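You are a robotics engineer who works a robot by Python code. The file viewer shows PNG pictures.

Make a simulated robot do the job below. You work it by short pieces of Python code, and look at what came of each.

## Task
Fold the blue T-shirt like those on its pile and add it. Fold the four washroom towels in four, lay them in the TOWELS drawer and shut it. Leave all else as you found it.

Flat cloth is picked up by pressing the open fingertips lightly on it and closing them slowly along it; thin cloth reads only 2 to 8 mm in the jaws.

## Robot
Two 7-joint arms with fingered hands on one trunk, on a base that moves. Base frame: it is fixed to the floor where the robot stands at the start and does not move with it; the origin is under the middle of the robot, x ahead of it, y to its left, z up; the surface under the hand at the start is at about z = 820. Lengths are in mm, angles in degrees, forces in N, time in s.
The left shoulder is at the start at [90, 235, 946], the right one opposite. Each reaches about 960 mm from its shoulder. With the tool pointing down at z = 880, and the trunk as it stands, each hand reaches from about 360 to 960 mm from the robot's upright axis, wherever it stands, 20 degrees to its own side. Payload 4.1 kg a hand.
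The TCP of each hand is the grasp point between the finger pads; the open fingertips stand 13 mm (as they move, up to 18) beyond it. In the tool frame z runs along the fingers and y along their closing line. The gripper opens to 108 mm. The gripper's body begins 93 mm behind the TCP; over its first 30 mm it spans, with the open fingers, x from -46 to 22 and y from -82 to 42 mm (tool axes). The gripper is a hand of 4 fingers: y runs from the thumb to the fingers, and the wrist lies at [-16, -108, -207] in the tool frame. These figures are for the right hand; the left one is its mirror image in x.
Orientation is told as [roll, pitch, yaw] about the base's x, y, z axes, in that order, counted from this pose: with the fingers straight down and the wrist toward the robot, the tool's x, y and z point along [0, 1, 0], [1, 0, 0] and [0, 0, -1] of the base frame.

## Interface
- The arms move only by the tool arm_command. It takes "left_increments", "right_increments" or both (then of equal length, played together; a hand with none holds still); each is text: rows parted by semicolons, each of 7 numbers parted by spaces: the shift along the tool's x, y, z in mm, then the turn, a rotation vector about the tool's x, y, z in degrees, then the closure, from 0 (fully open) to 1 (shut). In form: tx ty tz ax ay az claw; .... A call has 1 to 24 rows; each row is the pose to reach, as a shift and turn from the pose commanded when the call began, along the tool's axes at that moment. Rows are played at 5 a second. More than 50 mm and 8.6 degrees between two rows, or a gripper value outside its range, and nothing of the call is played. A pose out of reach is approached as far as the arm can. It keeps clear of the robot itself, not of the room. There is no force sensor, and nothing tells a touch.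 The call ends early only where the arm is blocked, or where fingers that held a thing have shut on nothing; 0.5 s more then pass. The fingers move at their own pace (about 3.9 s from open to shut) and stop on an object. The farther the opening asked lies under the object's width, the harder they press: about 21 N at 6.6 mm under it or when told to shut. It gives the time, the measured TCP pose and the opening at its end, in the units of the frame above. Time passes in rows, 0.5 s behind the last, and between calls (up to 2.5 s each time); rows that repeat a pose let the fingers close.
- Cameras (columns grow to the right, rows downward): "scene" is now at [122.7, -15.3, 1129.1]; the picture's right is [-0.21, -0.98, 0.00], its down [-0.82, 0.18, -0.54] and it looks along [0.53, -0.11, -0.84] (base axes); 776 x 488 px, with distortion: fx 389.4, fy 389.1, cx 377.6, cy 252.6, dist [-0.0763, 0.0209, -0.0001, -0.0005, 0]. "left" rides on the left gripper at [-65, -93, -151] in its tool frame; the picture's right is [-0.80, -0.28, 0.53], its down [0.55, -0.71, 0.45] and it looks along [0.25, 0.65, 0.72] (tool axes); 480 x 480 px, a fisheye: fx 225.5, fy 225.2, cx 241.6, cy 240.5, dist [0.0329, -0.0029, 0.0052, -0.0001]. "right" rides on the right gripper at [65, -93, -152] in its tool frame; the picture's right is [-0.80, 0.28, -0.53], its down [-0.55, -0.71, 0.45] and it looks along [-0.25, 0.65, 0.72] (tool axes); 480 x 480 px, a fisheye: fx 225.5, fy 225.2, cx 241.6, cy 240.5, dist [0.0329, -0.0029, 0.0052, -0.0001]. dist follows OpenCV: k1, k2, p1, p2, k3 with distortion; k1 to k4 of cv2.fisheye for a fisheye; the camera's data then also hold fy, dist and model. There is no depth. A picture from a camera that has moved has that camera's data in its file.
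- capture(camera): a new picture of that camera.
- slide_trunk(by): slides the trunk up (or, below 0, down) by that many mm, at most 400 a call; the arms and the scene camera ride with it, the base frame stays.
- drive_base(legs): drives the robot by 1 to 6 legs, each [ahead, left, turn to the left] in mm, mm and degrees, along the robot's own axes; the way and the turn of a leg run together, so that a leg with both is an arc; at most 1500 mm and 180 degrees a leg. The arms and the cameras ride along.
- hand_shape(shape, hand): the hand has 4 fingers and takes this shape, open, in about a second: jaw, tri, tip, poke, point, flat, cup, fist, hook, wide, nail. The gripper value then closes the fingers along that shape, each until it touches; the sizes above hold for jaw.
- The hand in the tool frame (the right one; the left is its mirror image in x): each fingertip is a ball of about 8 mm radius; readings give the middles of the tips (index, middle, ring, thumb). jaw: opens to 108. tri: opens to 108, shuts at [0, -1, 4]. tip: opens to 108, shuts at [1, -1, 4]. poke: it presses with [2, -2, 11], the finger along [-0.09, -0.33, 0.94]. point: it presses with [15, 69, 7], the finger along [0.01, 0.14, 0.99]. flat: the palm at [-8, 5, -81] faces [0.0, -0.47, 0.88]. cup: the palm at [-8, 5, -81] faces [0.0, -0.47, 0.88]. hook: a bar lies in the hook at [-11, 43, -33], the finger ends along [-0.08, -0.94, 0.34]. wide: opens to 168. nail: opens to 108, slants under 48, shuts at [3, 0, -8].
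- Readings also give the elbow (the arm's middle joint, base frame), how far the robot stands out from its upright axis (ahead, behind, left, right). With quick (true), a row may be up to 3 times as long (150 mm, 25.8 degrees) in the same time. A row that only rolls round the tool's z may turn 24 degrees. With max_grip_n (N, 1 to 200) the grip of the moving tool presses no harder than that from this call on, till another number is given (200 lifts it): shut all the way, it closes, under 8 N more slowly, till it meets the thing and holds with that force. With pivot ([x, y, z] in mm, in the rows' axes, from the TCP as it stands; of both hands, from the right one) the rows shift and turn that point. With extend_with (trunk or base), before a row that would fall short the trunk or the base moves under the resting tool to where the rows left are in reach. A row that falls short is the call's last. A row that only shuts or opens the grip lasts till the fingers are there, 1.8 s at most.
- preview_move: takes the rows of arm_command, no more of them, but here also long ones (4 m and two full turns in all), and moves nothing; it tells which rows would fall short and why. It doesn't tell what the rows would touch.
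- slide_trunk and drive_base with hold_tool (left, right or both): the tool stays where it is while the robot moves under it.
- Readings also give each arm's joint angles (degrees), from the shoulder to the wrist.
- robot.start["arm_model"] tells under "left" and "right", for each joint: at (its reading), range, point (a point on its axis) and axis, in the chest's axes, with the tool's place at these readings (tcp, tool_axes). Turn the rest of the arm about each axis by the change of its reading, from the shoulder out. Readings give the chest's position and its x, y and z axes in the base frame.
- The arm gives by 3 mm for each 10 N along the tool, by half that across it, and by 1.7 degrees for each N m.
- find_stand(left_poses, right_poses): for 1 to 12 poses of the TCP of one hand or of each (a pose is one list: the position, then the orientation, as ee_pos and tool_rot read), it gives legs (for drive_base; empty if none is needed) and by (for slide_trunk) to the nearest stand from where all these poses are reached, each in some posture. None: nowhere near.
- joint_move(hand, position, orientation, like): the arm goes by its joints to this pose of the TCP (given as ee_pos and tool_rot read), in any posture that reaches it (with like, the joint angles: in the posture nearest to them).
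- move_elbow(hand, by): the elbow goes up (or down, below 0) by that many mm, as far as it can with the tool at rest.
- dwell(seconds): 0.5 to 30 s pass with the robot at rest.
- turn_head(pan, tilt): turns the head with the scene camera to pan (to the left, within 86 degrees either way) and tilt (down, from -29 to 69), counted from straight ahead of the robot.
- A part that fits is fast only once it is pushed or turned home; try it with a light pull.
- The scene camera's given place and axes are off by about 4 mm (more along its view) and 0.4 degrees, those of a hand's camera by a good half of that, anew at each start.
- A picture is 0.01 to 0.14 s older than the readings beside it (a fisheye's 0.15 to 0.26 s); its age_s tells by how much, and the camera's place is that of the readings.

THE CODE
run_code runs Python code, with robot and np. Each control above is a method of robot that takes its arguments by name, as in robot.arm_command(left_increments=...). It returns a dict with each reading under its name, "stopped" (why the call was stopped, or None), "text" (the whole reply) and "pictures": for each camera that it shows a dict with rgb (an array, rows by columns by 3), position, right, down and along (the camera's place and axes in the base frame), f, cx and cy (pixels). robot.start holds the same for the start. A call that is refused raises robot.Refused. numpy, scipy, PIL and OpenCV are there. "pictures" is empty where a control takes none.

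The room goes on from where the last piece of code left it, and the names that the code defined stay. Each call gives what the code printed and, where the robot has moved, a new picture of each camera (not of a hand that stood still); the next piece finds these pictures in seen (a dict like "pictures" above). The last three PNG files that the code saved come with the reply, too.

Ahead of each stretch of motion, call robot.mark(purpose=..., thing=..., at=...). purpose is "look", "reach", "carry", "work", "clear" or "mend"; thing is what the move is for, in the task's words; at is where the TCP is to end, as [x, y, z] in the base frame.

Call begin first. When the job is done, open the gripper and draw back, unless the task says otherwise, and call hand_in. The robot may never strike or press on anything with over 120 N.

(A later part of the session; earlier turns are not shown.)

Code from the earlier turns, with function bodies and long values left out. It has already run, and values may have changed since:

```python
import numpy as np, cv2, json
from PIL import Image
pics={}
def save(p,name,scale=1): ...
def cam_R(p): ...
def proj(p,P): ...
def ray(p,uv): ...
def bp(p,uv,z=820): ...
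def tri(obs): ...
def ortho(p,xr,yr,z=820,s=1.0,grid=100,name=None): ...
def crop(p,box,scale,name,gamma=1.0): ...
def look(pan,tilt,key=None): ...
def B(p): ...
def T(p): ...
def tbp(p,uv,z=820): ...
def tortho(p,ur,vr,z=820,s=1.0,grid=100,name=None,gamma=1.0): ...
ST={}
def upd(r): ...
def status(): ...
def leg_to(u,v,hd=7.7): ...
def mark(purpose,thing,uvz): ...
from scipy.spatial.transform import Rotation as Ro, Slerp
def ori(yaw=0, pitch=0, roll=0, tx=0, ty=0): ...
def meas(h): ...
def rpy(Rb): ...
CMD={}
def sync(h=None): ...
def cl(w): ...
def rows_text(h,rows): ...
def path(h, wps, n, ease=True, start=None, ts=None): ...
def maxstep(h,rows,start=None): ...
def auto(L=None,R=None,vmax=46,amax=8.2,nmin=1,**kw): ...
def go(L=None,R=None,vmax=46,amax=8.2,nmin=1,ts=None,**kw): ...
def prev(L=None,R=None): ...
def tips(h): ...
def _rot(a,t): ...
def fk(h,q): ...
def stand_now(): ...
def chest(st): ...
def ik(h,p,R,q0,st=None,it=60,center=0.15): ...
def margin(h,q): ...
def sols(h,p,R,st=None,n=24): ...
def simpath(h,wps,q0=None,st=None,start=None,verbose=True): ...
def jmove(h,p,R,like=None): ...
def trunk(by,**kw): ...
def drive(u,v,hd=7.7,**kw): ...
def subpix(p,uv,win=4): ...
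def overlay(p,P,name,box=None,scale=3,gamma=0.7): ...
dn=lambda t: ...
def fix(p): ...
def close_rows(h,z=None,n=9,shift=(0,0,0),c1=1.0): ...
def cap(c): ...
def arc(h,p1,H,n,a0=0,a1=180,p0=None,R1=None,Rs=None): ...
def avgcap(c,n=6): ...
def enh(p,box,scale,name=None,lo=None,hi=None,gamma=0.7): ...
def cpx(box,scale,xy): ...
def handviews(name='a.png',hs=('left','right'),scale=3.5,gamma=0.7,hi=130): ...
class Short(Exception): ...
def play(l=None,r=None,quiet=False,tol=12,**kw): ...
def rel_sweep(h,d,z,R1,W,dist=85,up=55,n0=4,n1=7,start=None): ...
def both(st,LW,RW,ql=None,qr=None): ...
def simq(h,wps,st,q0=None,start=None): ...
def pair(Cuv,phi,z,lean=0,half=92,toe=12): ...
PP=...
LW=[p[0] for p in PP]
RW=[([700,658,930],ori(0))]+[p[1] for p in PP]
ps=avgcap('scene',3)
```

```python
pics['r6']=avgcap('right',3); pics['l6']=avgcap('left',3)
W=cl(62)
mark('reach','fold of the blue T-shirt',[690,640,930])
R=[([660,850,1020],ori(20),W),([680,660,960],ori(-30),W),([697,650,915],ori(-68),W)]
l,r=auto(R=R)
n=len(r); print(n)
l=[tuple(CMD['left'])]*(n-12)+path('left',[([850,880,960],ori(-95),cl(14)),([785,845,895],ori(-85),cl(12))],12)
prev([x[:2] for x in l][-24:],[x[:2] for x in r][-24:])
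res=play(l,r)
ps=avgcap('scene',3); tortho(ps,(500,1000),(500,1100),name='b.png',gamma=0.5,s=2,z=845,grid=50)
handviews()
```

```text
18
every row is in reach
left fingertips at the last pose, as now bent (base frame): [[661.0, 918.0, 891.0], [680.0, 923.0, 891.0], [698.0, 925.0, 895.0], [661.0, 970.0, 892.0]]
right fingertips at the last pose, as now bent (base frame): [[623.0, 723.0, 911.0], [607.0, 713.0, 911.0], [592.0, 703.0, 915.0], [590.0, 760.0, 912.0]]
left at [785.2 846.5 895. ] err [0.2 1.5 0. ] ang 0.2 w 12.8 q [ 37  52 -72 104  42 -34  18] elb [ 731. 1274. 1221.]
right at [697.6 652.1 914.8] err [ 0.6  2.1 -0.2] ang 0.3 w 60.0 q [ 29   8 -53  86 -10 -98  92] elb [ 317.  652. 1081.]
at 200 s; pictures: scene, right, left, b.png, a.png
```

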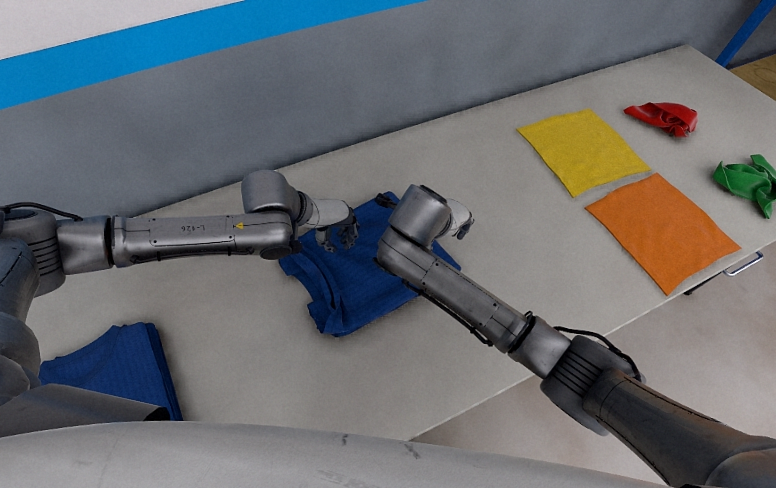

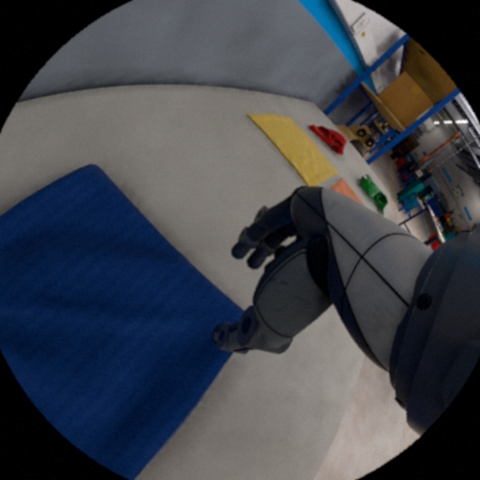

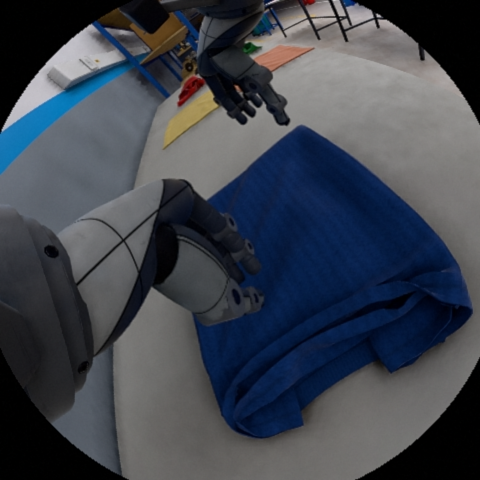

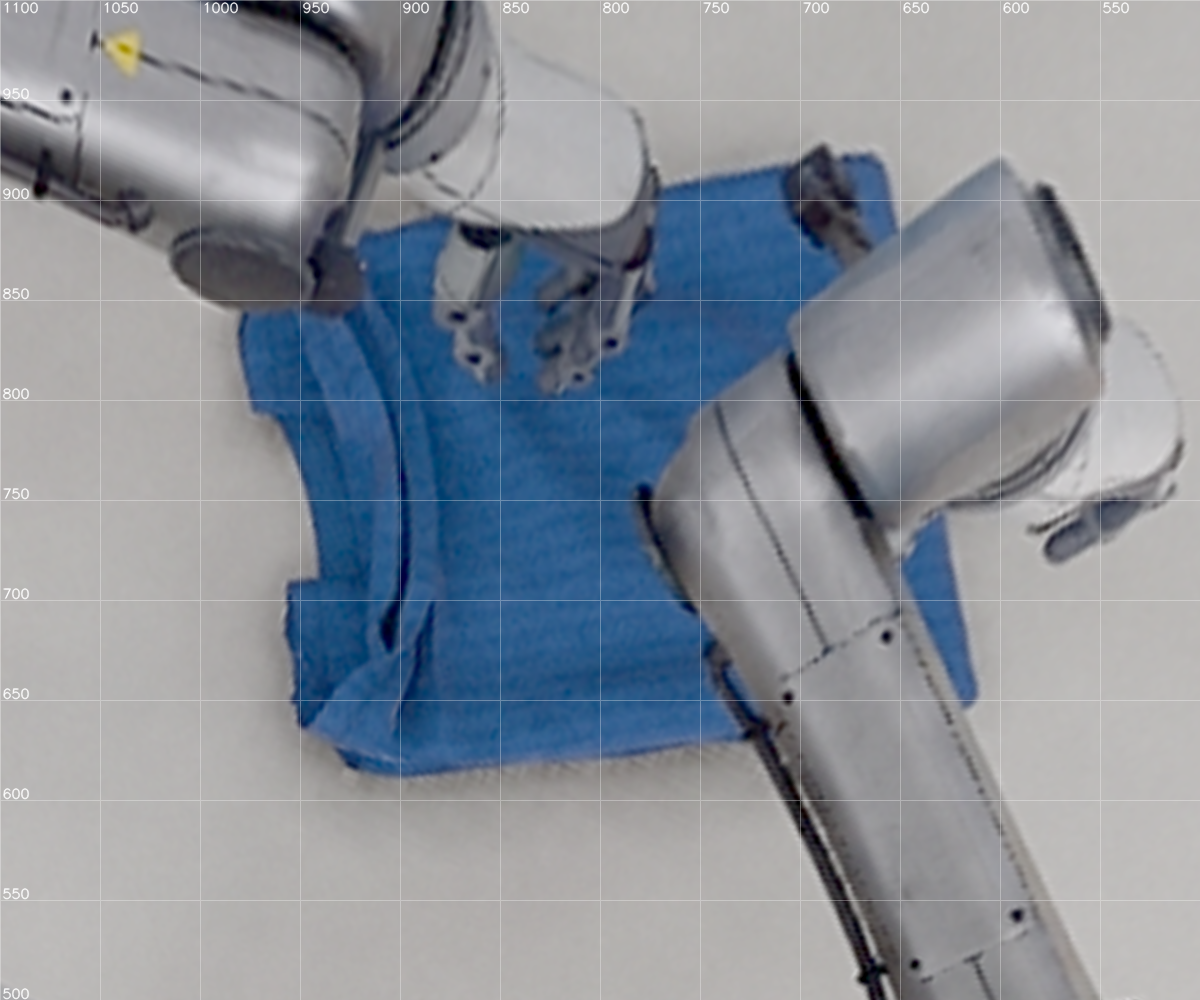

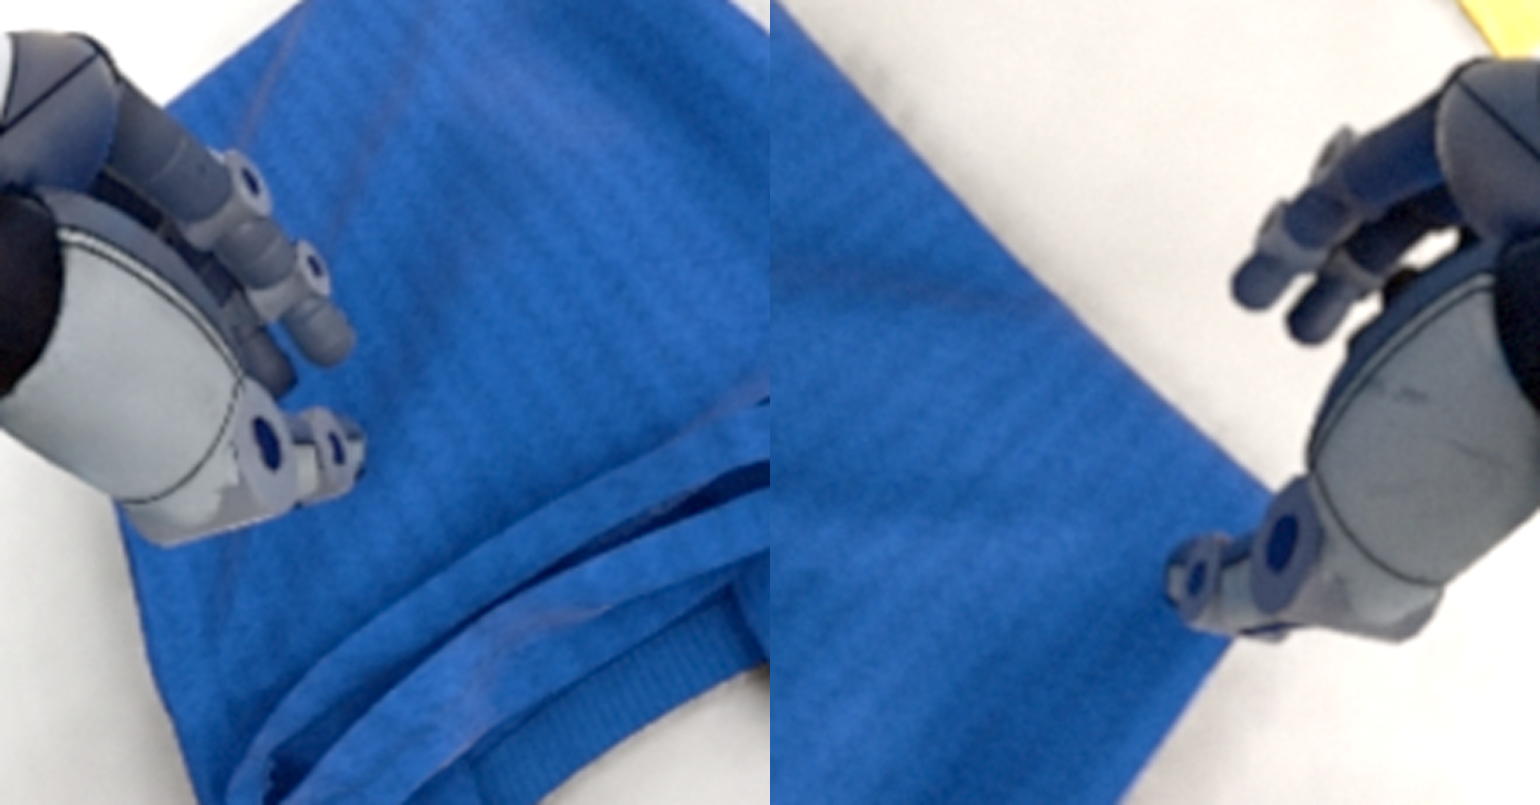

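```python
pl=avgcap('left',3)
ims=[]
for z in (845,860):
    ims.append(np.vstack([tortho(q,(640,880),(840,1000),z=z,s=2.2,gamma=0.45,grid=20) for q in (ps,pl)]))
Image.fromarray(np.hstack(ims)).save('a.png')
print(T(ps['position']),T(pl['position']))
```

```text
[ 329.94829599  952.88344616 1603.7       ] [ 714.33150549  933.60759973 1046.7       ]
at 200 s; pictures: a.png
```

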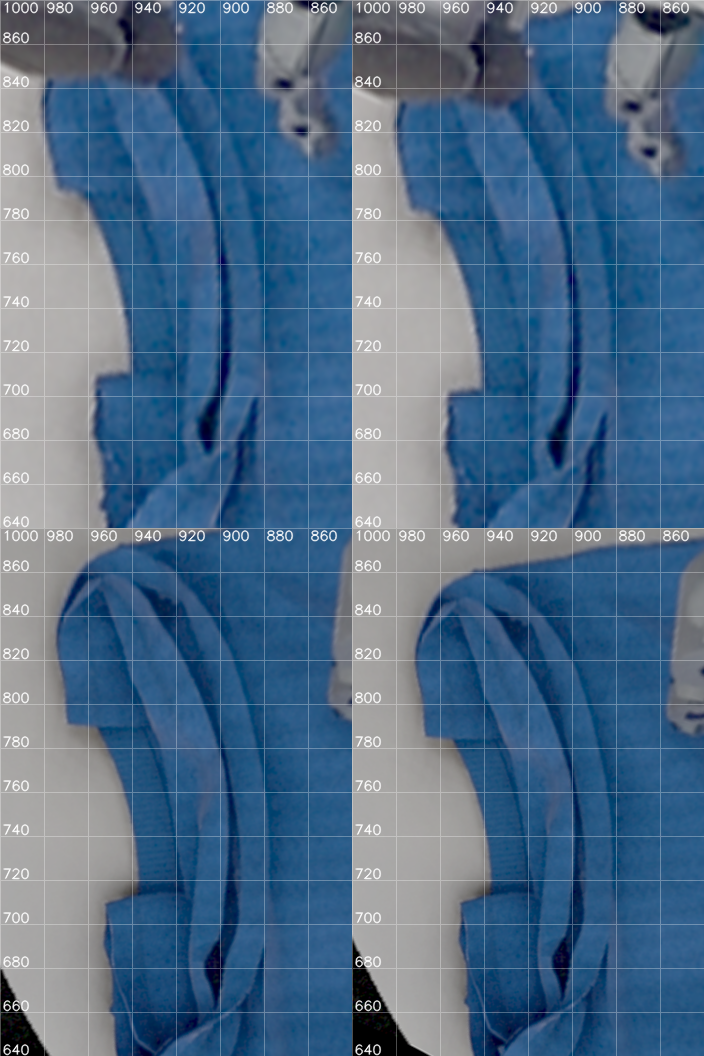

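```python
mark('work','smooth the hem of the blue T-shirt',[760,968,856])
L=[([778,852,860],ori(-83)),([775,872,854],ori(-82)),([760,962,855],ori(-82)),([765,975,900],ori(-84))]
l,_=auto(L,vmax=20)
l+=path('left',[([830,860,940],ori(-88),cl(62)),([878,690,905],ori(-92),cl(62))],10,start=l[-1])
print(len(l),maxstep('left',l))
prev([x[:2] for x in l][:24])
res=play(l)
p=look(-5,62); ps=avgcap('scene',3); tortho(ps,(500,1000),(500,1100),name='b.png',gamma=0.5,s=2,z=845,grid=50)
pl=avgcap('left',3);pr=avgcap('right',3)
Image.fromarray(np.hstack([tortho(q,(600,980),(560,800),z=832,s=2.5,gamma=0.5,grid=20) for q in (pl,pr)])).save('a.png')
```

```text
24 (np.float64(38.72438547293998), np.float64(1.097488530589869))
every row is in reach
left fingertips at the last pose, as now bent (base frame): [[770.0, 788.0, 901.0], [789.0, 790.0, 901.0], [807.0, 790.0, 906.0], [776.0, 817.0, 902.0]]
left at [878.3 690.7 905.5] err [0.3 0.7 0.5] ang 0.3 w 61.6 q [ 59  32 -79  68  84 -32 -17] elb [ 760. 1084. 1260.]
at 207 s; pictures: scene, left, b.png, a.png
```

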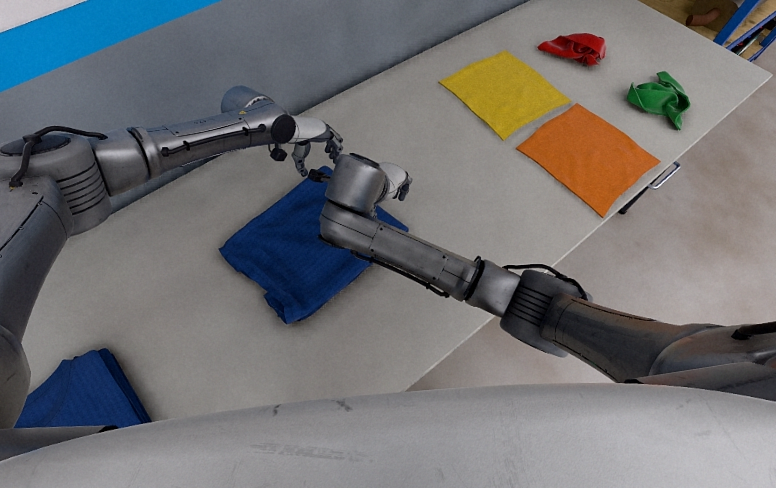

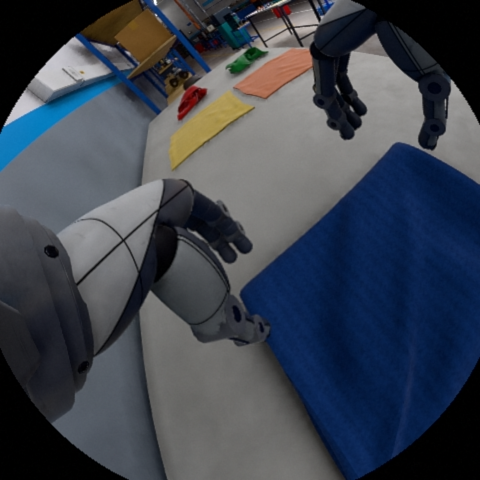

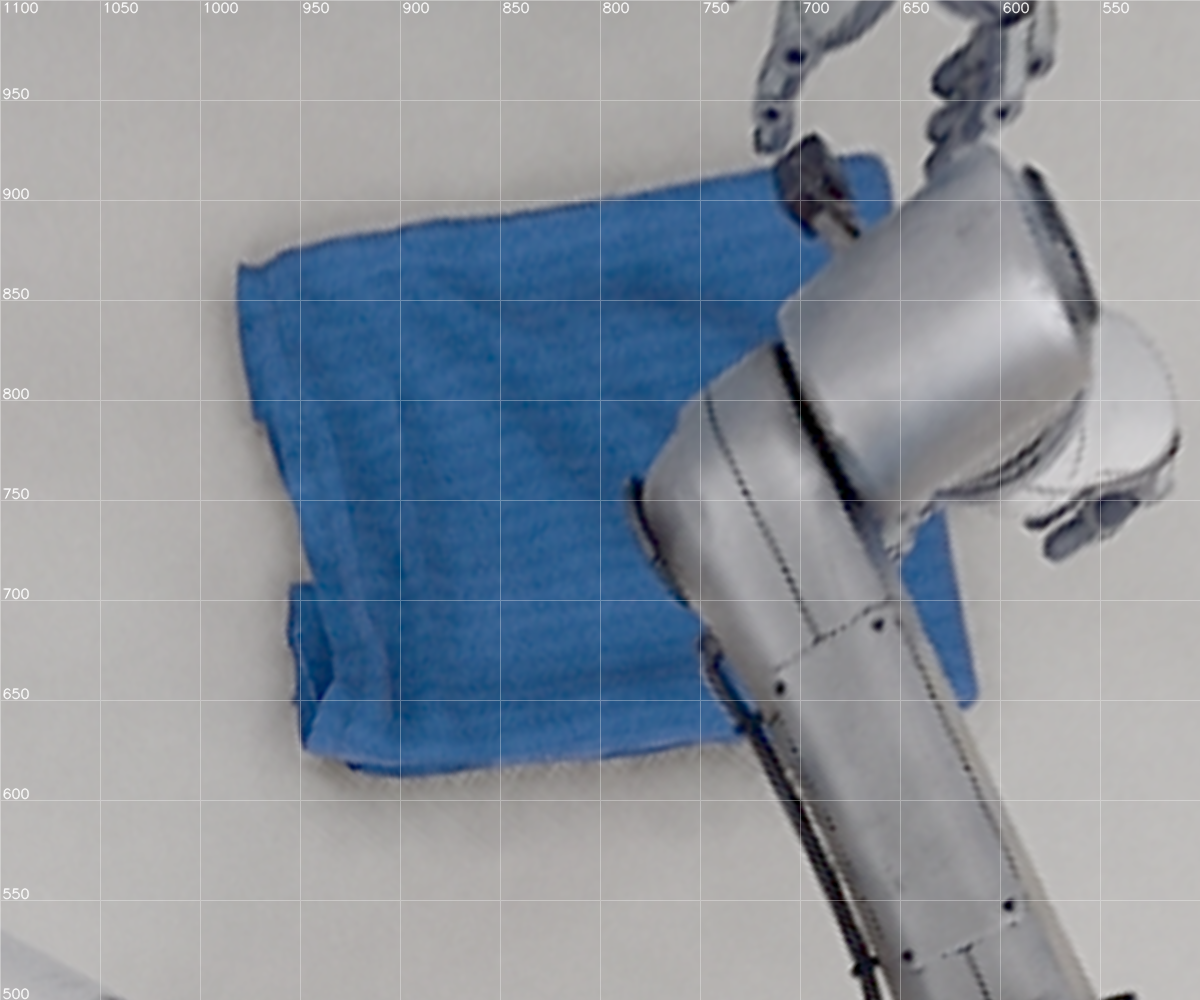

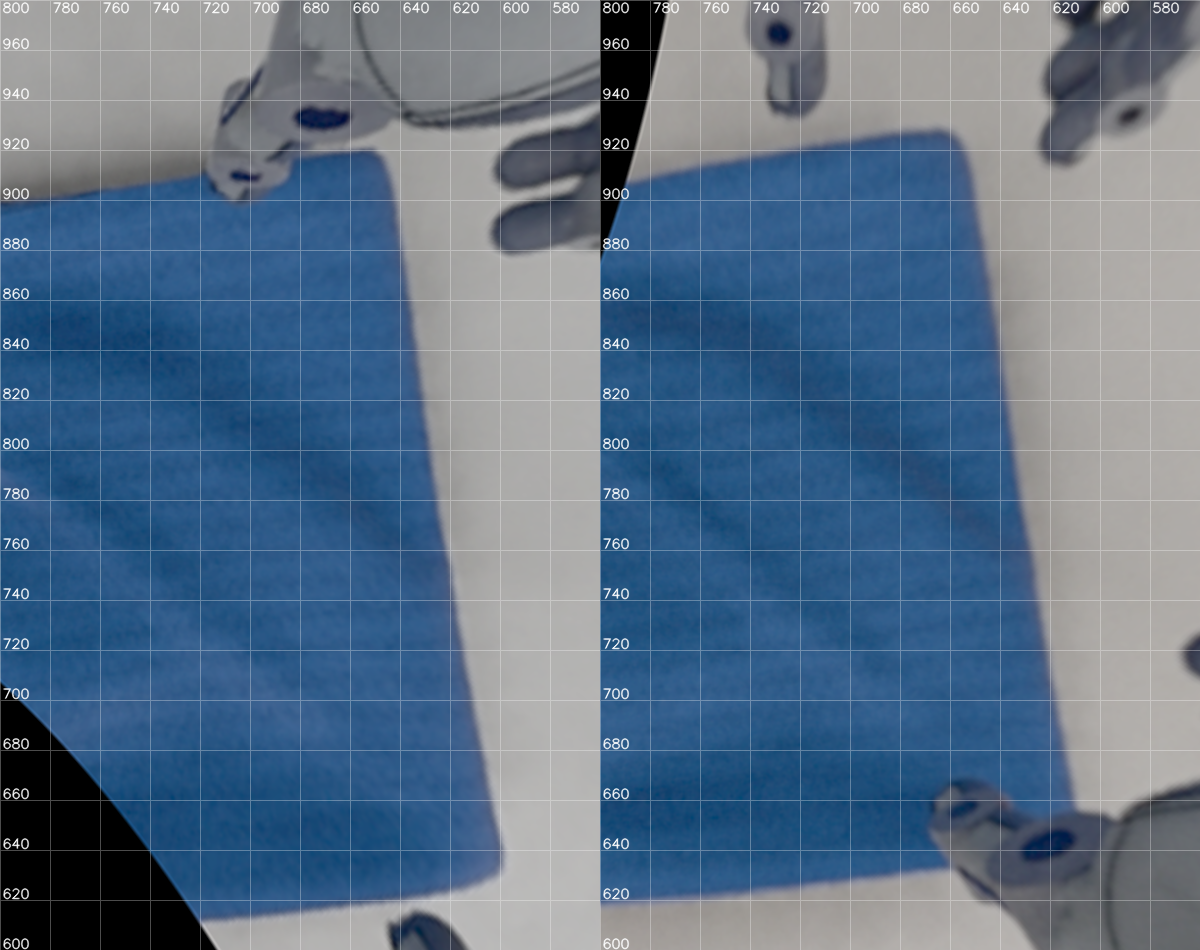

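```python
mark('reach','fold of the blue T-shirt',[868,673,834])
W=cl(58)
a,b=pair((776,658),-81,833.5,lean=-6,half=93,toe=10)
a2,b2=pair((776,656),-81,865,lean=-5,half=93,toe=10)
prev([a2,a],[b2,b])
res=go([(*a2,W),(*a,W)],[(*b2,W),(*b,W)],vmax=18)
print(tips('left'),tips('right'))
handviews('b.png')
```

```text
every row is in reach
left fingertips at the last pose, as now bent (base frame): [[765.0, 746.0, 826.0], [783.0, 747.0, 826.0], [802.0, 749.0, 830.0], [769.0, 823.0, 835.0]]
right fingertips at the last pose, as now bent (base frame): [[617.0, 701.0, 826.0], [600.0, 692.0, 825.0], [584.0, 684.0, 829.0], [571.0, 764.0, 834.0]]
left at [868.3 671.7 836.4] err [ 0.5 -0.8  2.9] ang 0.5 w 58.4 q [ 59  16 -78  43  92 -36 -32] elb [ 711. 1002. 1226.]
right at [683.7 643.9 836.1] err [-0.4  0.4  2.6] ang 0.4 w 58.4 q [ 26   7 -52  77  -7 -87  95] elb [ 302.  660. 1072.]
[[858.4 636.3 829.3]
 [878.  636.2 828.7]
 [895.4 634.5 832.5]
 [873.1 709.2 837.2]] [[704.7 613.9 828.6]
 [686.  606.1 828.9]
 [669.5 598.6 832.7]
 [667.8 677.1 836.5]]
at 209 s; pictures: scene, right, left, b.png
```

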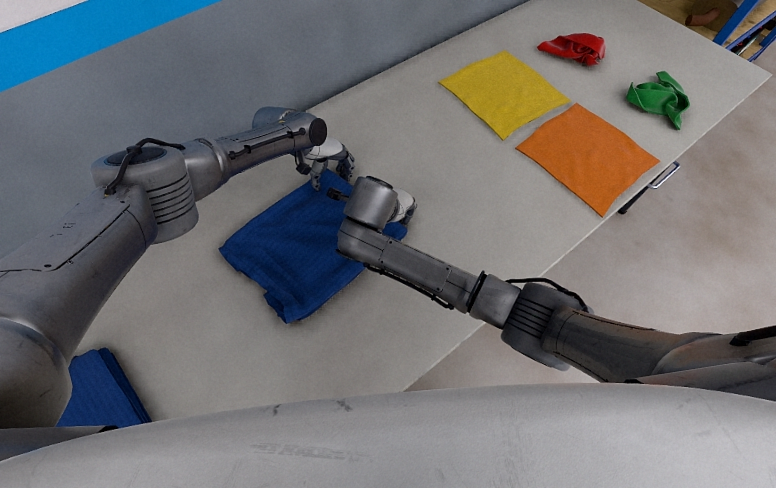

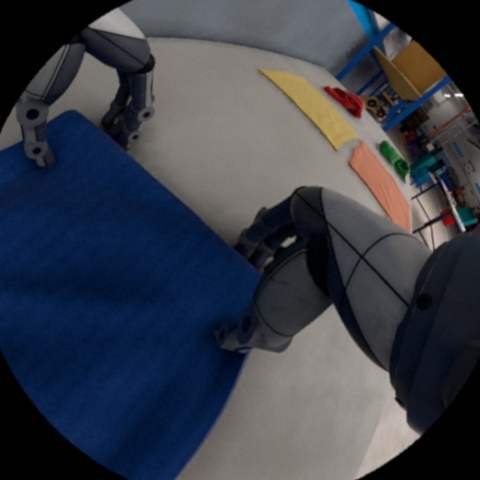

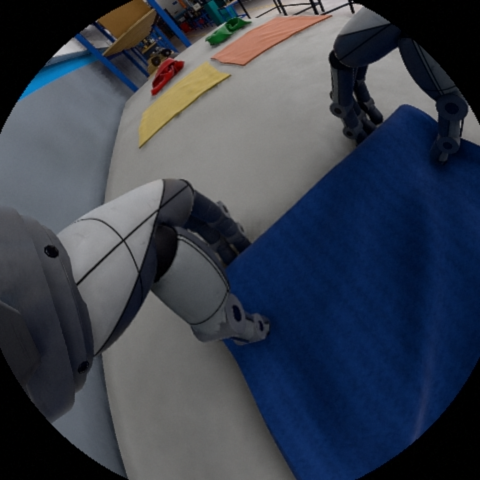

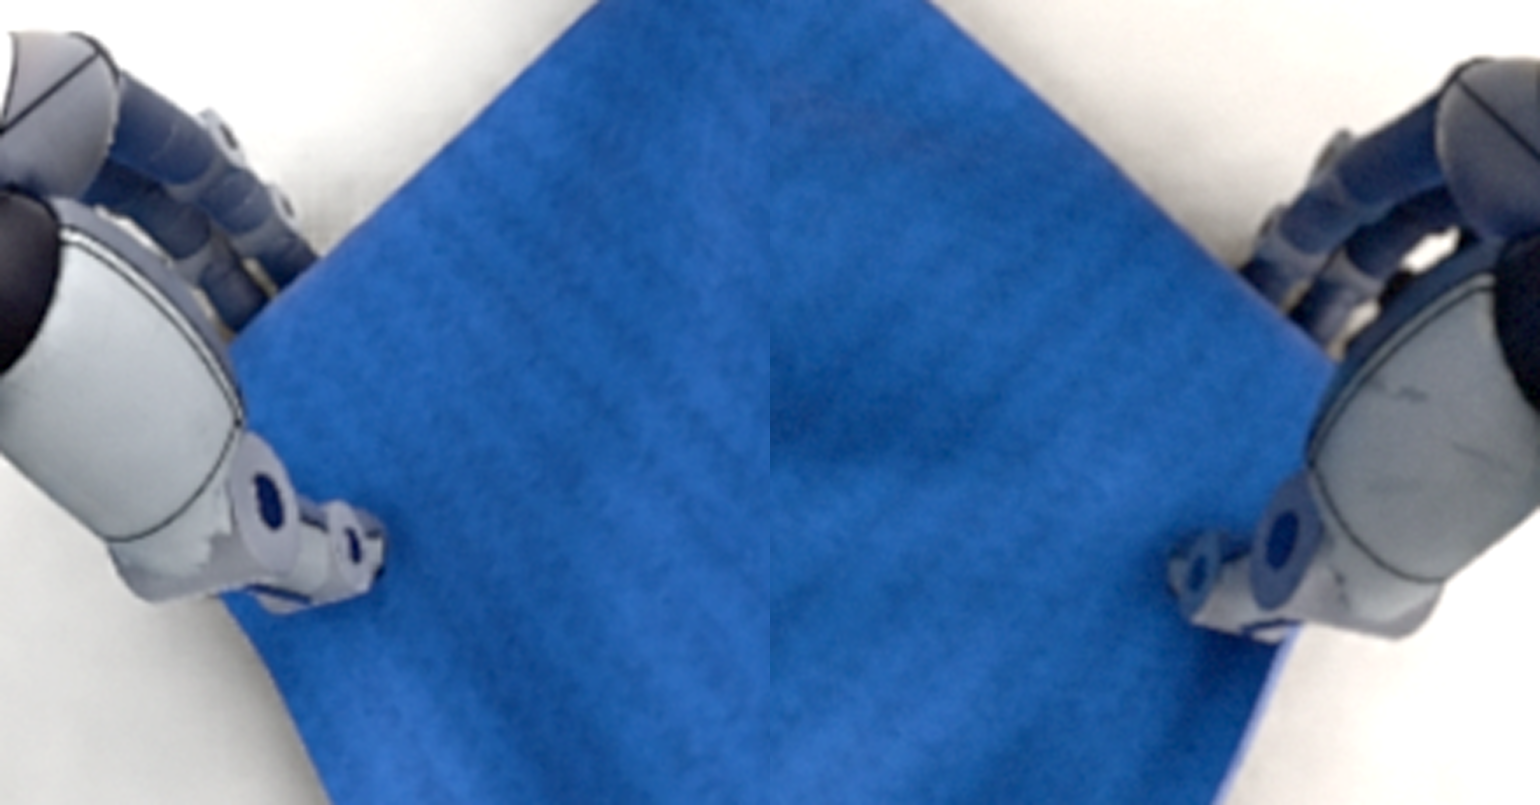

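```python
mark('work','grip the folded blue T-shirt',[865,690,831])
sh=(-2.5,16,-2.5)
res=play(close_rows('left',None,15,shift=sh),close_rows('right',None,15,shift=sh))
print(ST['left_fingertips'],ST['right_fingertips'])
handviews()
```

```text
left at [866.6 686.5 835.9] err [ 1.2 -2.1  4.9] ang 0.4 w 14.4 q [ 58  20 -79  49  88 -34 -27] elb [ 723. 1025. 1225.]
right at [682.8 660.  835.9] err [1.1 0.5 4.9] ang 0.4 w 14.4 q [ 25   6 -53  77  -8 -88  96] elb [ 302.  670. 1069.]
[[-9.0, 14.6, 4.0], [10.0, 13.7, 4.4], [27.8, 12.9, 1.0], [-1.5, -6.8, 1.3]] [[9.5, 14.2, 3.3], [-11.0, 16.3, 4.3], [-27.9, 13.7, 0.4], [1.8, -6.7, 0.1]]
at 213 s; pictures: scene, right, left, a.png
```

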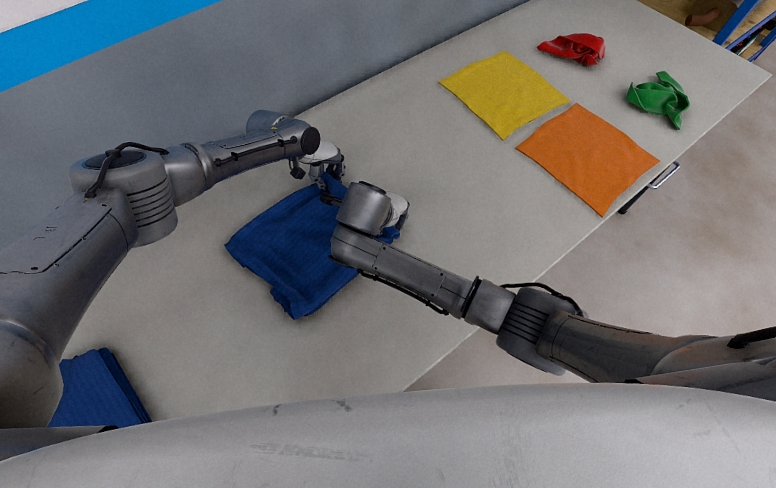

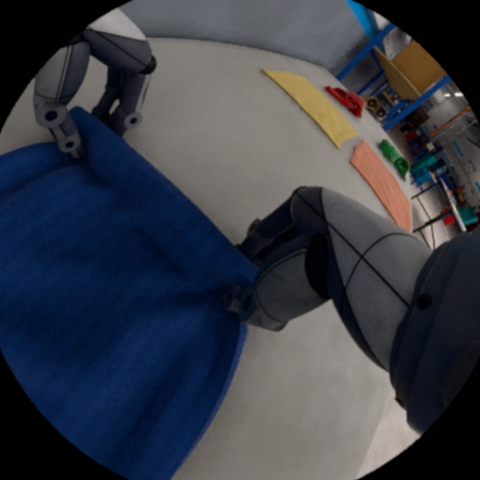

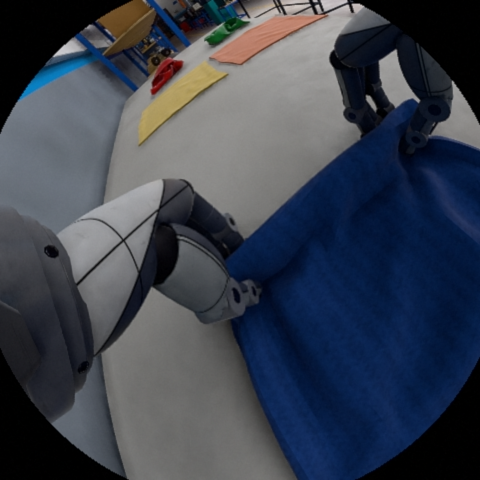

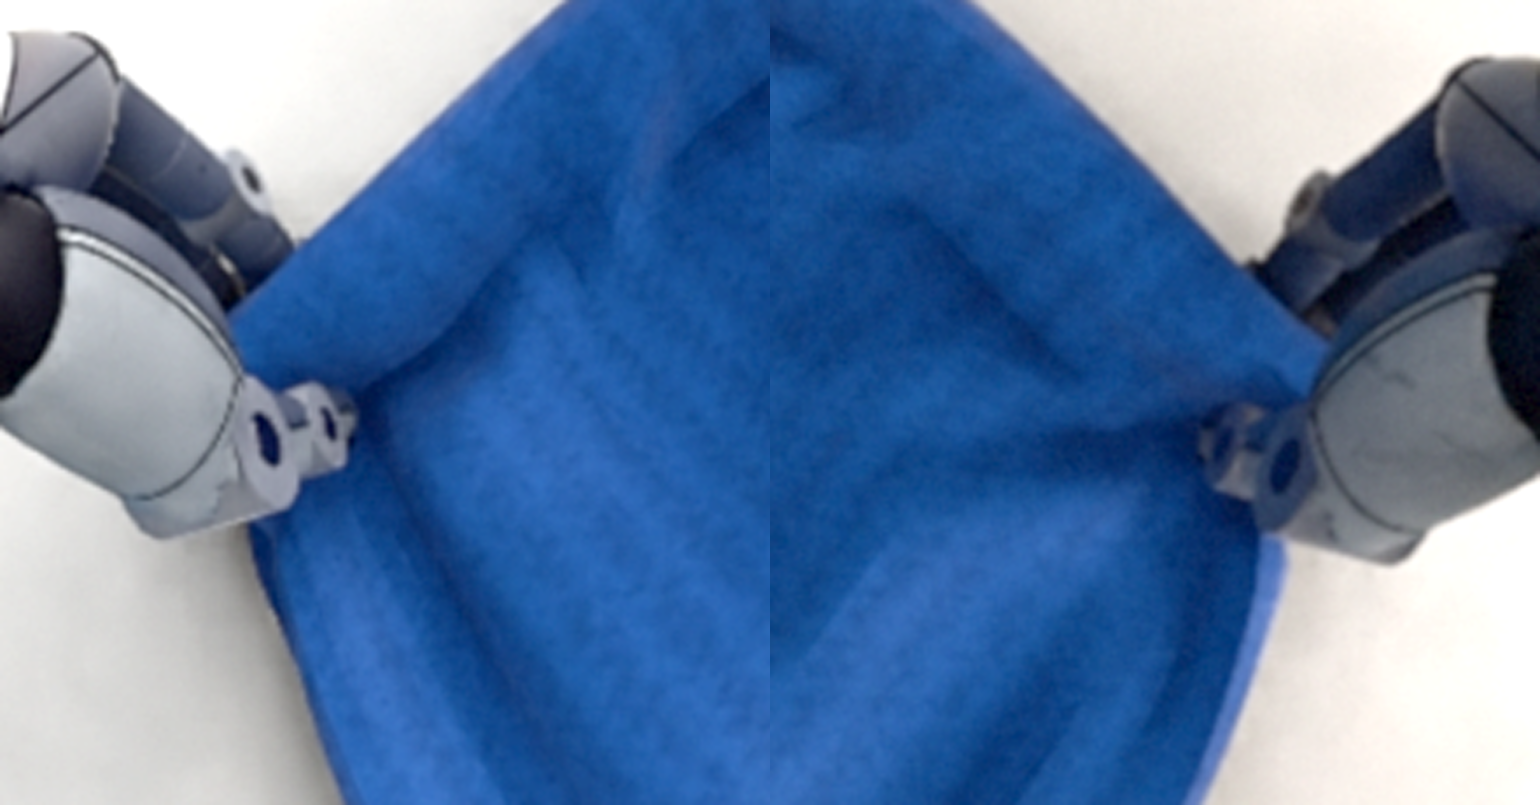

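```python
mark('carry','folded blue T-shirt to its pile',[805,800,1235])
PP=[pair((772,680),-80,880,-3,94,10),pair((772,695),-71,970,6,95,10),pair((772,710),-52,1090,14,96,10),pair((770,715),-34,1185,20,96,10),pair((770,715),-28,1235,22,96,10)]
L=[p[0] for p in PP]; R=[p[1] for p in PP]
rr=prev(L,R)
if 'short' not in rr['text']:
    res=go(L,R,vmax=26,ts=[0.12,0.35,0.65,0.88,1])
    print(ST['left_fingertips'],ST['right_fingertips'])
    p=look(3,45); save(p,'a.png',1.6)
```

```text
every row is in reach
left fingertips at the last pose, as now bent (base frame): [[709.0, 889.0, 1236.0], [718.0, 905.0, 1237.0], [724.0, 922.0, 1241.0], [694.0, 906.0, 1231.0]]
right fingertips at the last pose, as now bent (base frame): [[650.0, 728.0, 1236.0], [648.0, 710.0, 1238.0], [641.0, 694.0, 1240.0], [629.0, 726.0, 1232.0]]
left at [ 814.9  801.7 1235.3] err [-0.2  2.   0.3] ang 0.3 w 9.2 q [ 48  49 -53 135  13 -92  71] elb [ 768. 1219. 1267.]
right at [ 725.6  631.5 1235.1] err [0.6 1.2 0.1] ang 0.2 w 9.6 q [ 46  29 -47 126   8 -93  54] elb [ 340.  502. 1197.]
[[-8.8, 12.9, 4.2], [9.8, 12.3, 5.1], [26.9, 9.9, 1.6], [-1.4, -8.3, 1.7]] [[7.0, 14.0, 5.4], [-10.1, 13.2, 3.0], [-28.1, 9.5, 1.1], [1.7, -5.9, 1.0]]
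at 219 s; pictures: scene, right, left, a.png
```

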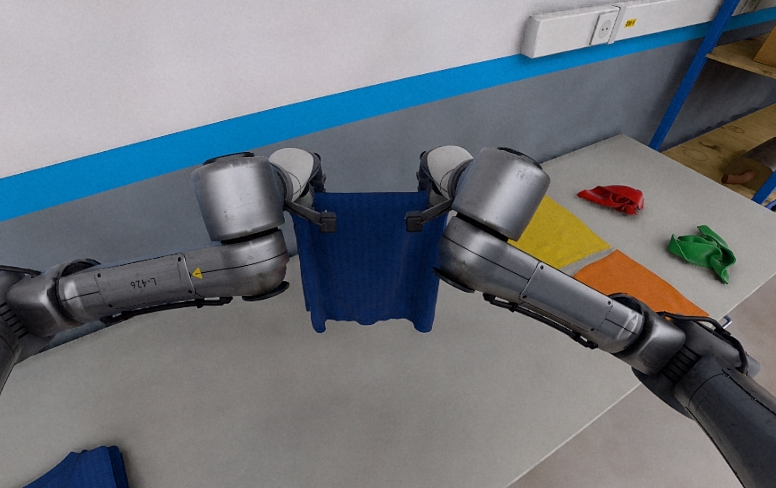

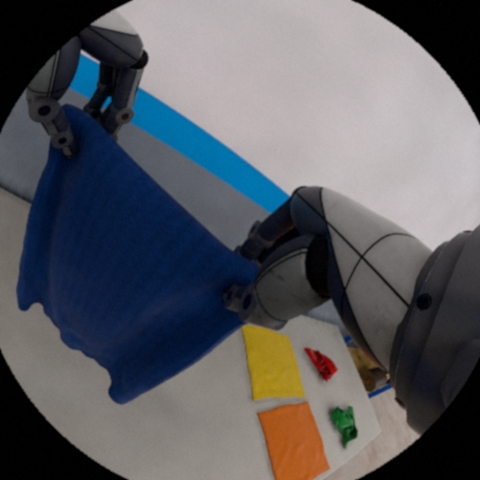

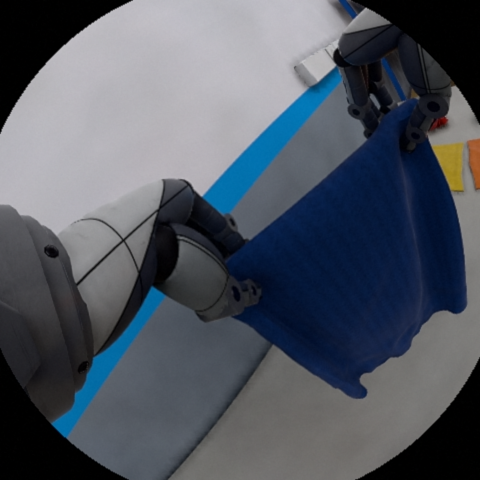

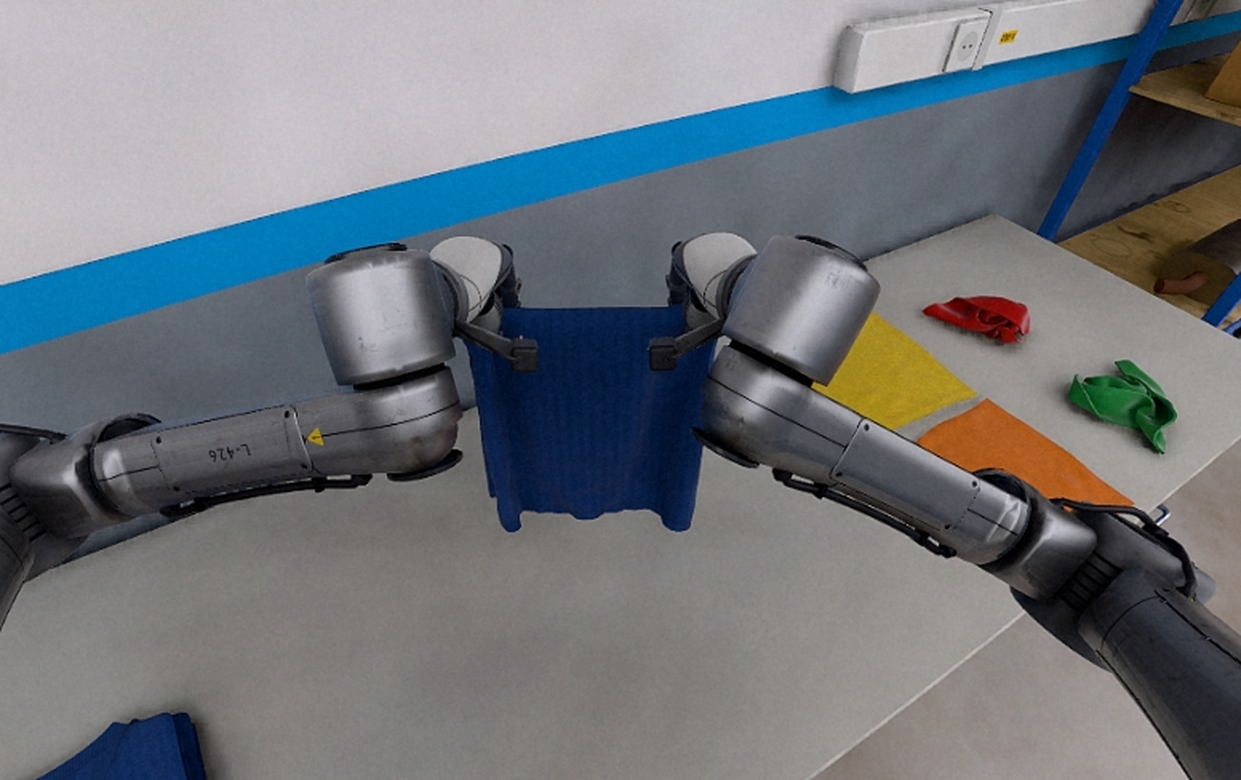

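```python
pl=avgcap('left',2);pr=avgcap('right',2);ps=avgcap('scene',2)
for a,b,c in [((361,398),(21,308),(319,332)),((461,313),(120,403),(424,332))]:
    X,res=tri([(pl,a),(pr,b),(ps,c)]); print(T(X).round(0),res)
_=enh(pics['r6'],(10,80,220,220),6,'a.png',hi=140)
_=enh(pics['t2'],(215,105,400,245),6,'b.png',hi=140)
```

```text
[789. 832. 937.] [1.  3.4 2.6]
[681. 644. 938.] [5.6 7.4 3.7]
at 219 s; pictures: a.png, b.png
```

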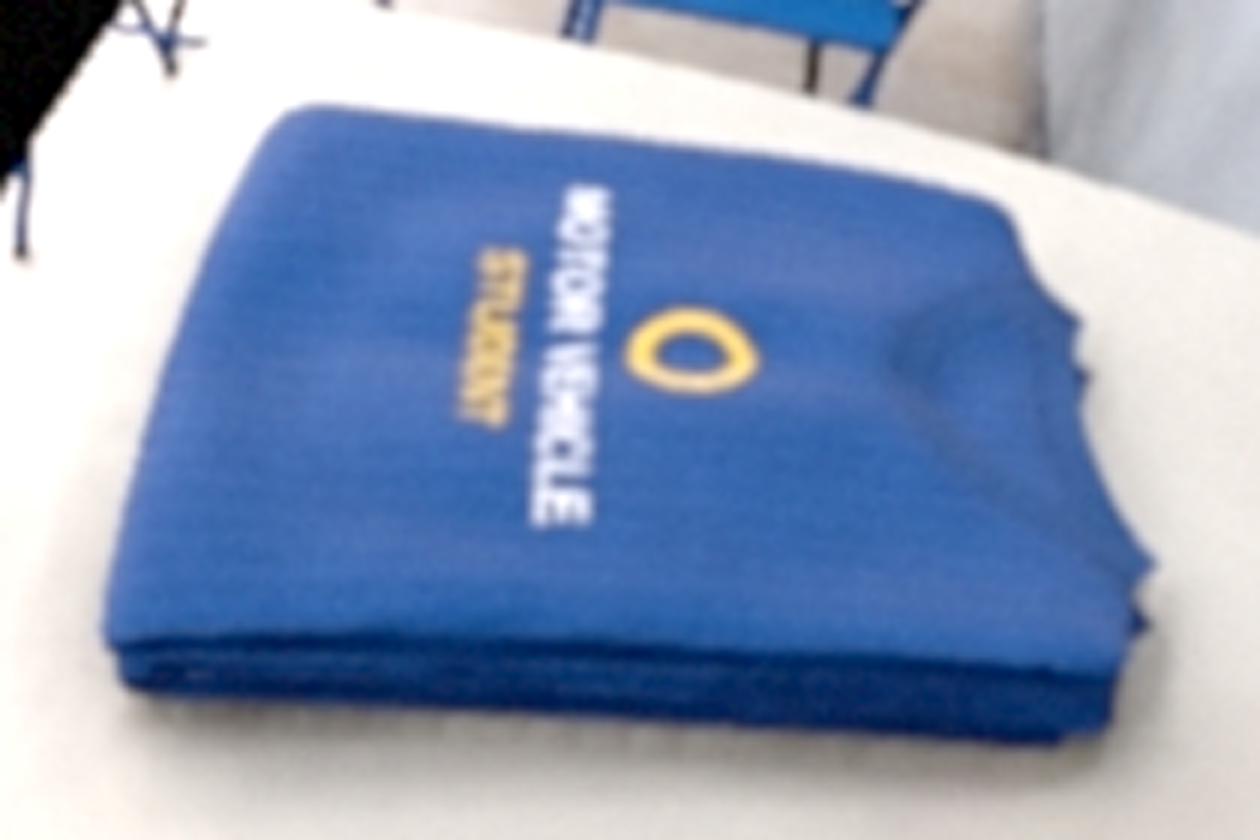

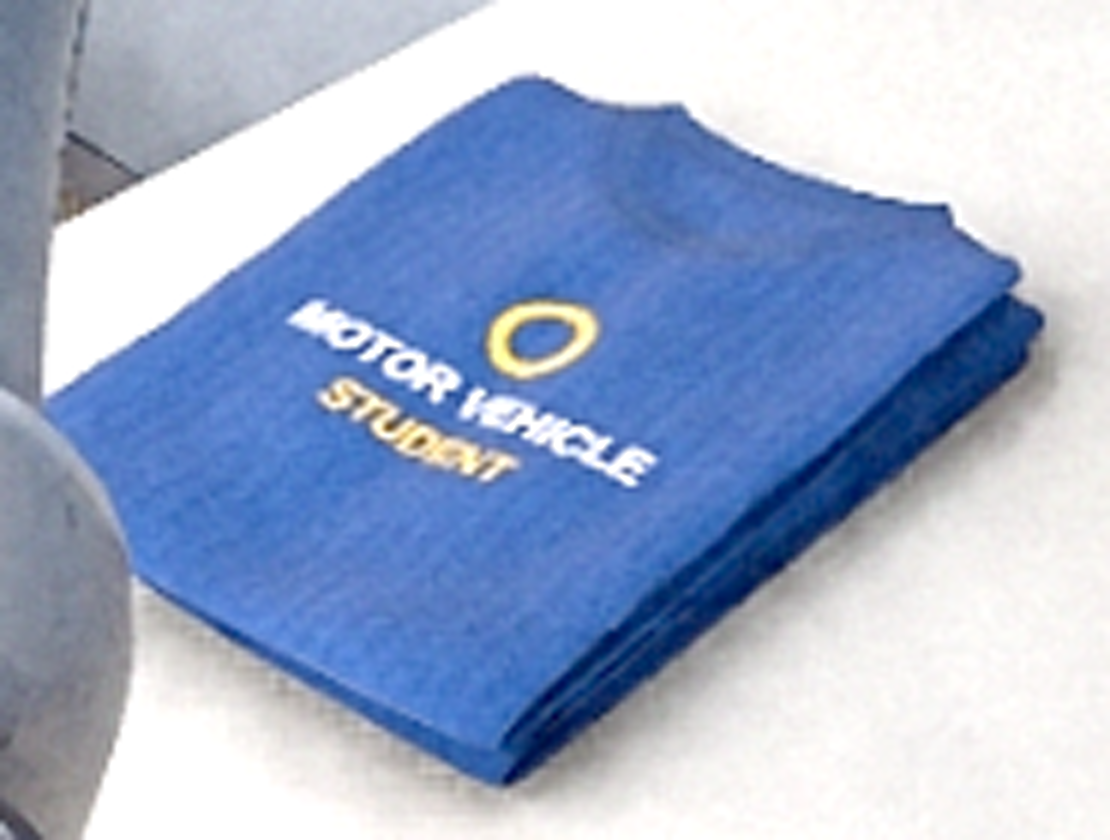

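```python
for nm,a,b in [('tipR',(1155,568),(948,207)),('tipL',(1080,322),(682,105)),('ring',(692,352),(542,338)),('nearR',(110,640),(500,750)),('shR',(1115,668),(1018,275)),('shL',(1000,208),(525,77)),('nearRlow',(130,690),(505,787))]:
    X,res=tri([(pics['r6'],cpx((10,80),6,a)),(pics['t2'],cpx((215,105),6,b))]); print(nm,T(X).round(0),res)
print(tbp(pics['r6'],cpx((10,80),6,(300,110)),850))
print(stand_now())
```

```text
tipR [ 827. 1351.  844.] [3.9 3.9]
tipL [ 806. 1497.  842.] [4. 4.]
ring [ 645. 1401.  853.] [2.9 2.9]
nearR [ 491. 1242.  852.] [0.8 0.8]
shR [ 799. 1285.  856.] [3.3 3.3]
shL [ 765. 1556.  852.] [3.9 3.9]
nearRlow [ 492. 1244.  829.] [2.5 2.5]
[[ 462. 1509.  850.]]
(np.float64(215.8250066817294), np.float64(1014.1266077225425), -32.4, 1408.7)
at 219 s; pictures: none, as the robot has not moved
```

```python
mark('carry','folded blue T-shirt to its pile',[735,1505,1235])
r=drive(125,1335,7.7+3.1); status()
p=look(3,60); ps=avgcap('scene',3); pics['t7']=ps
tortho(ps,(350,950),(1100,1700),name='b.png',gamma=0.5,s=2,z=853,grid=50)
```

```text
left uvz [ 736.2 1501.8 1235. ] rot [4.1, -21.5, 4.1] w 6.8 q [ 48.  49. -54. 135.  13. -92.  71.] elb [ 459. 1815. 1267.]
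right uvz [ 760.7 1311.5 1234.9] rot [-4.1, -21.8, 25.6] w 9.6 q [ 46.  29. -47. 126.   8. -93.  54.] elb [ 520.  983. 1197.]
base uv [ 129. 1327.] hd 10.3 chest z 1408.7 t 222.1 stopped None
at 225 s; pictures: scene, right, left, b.png
```

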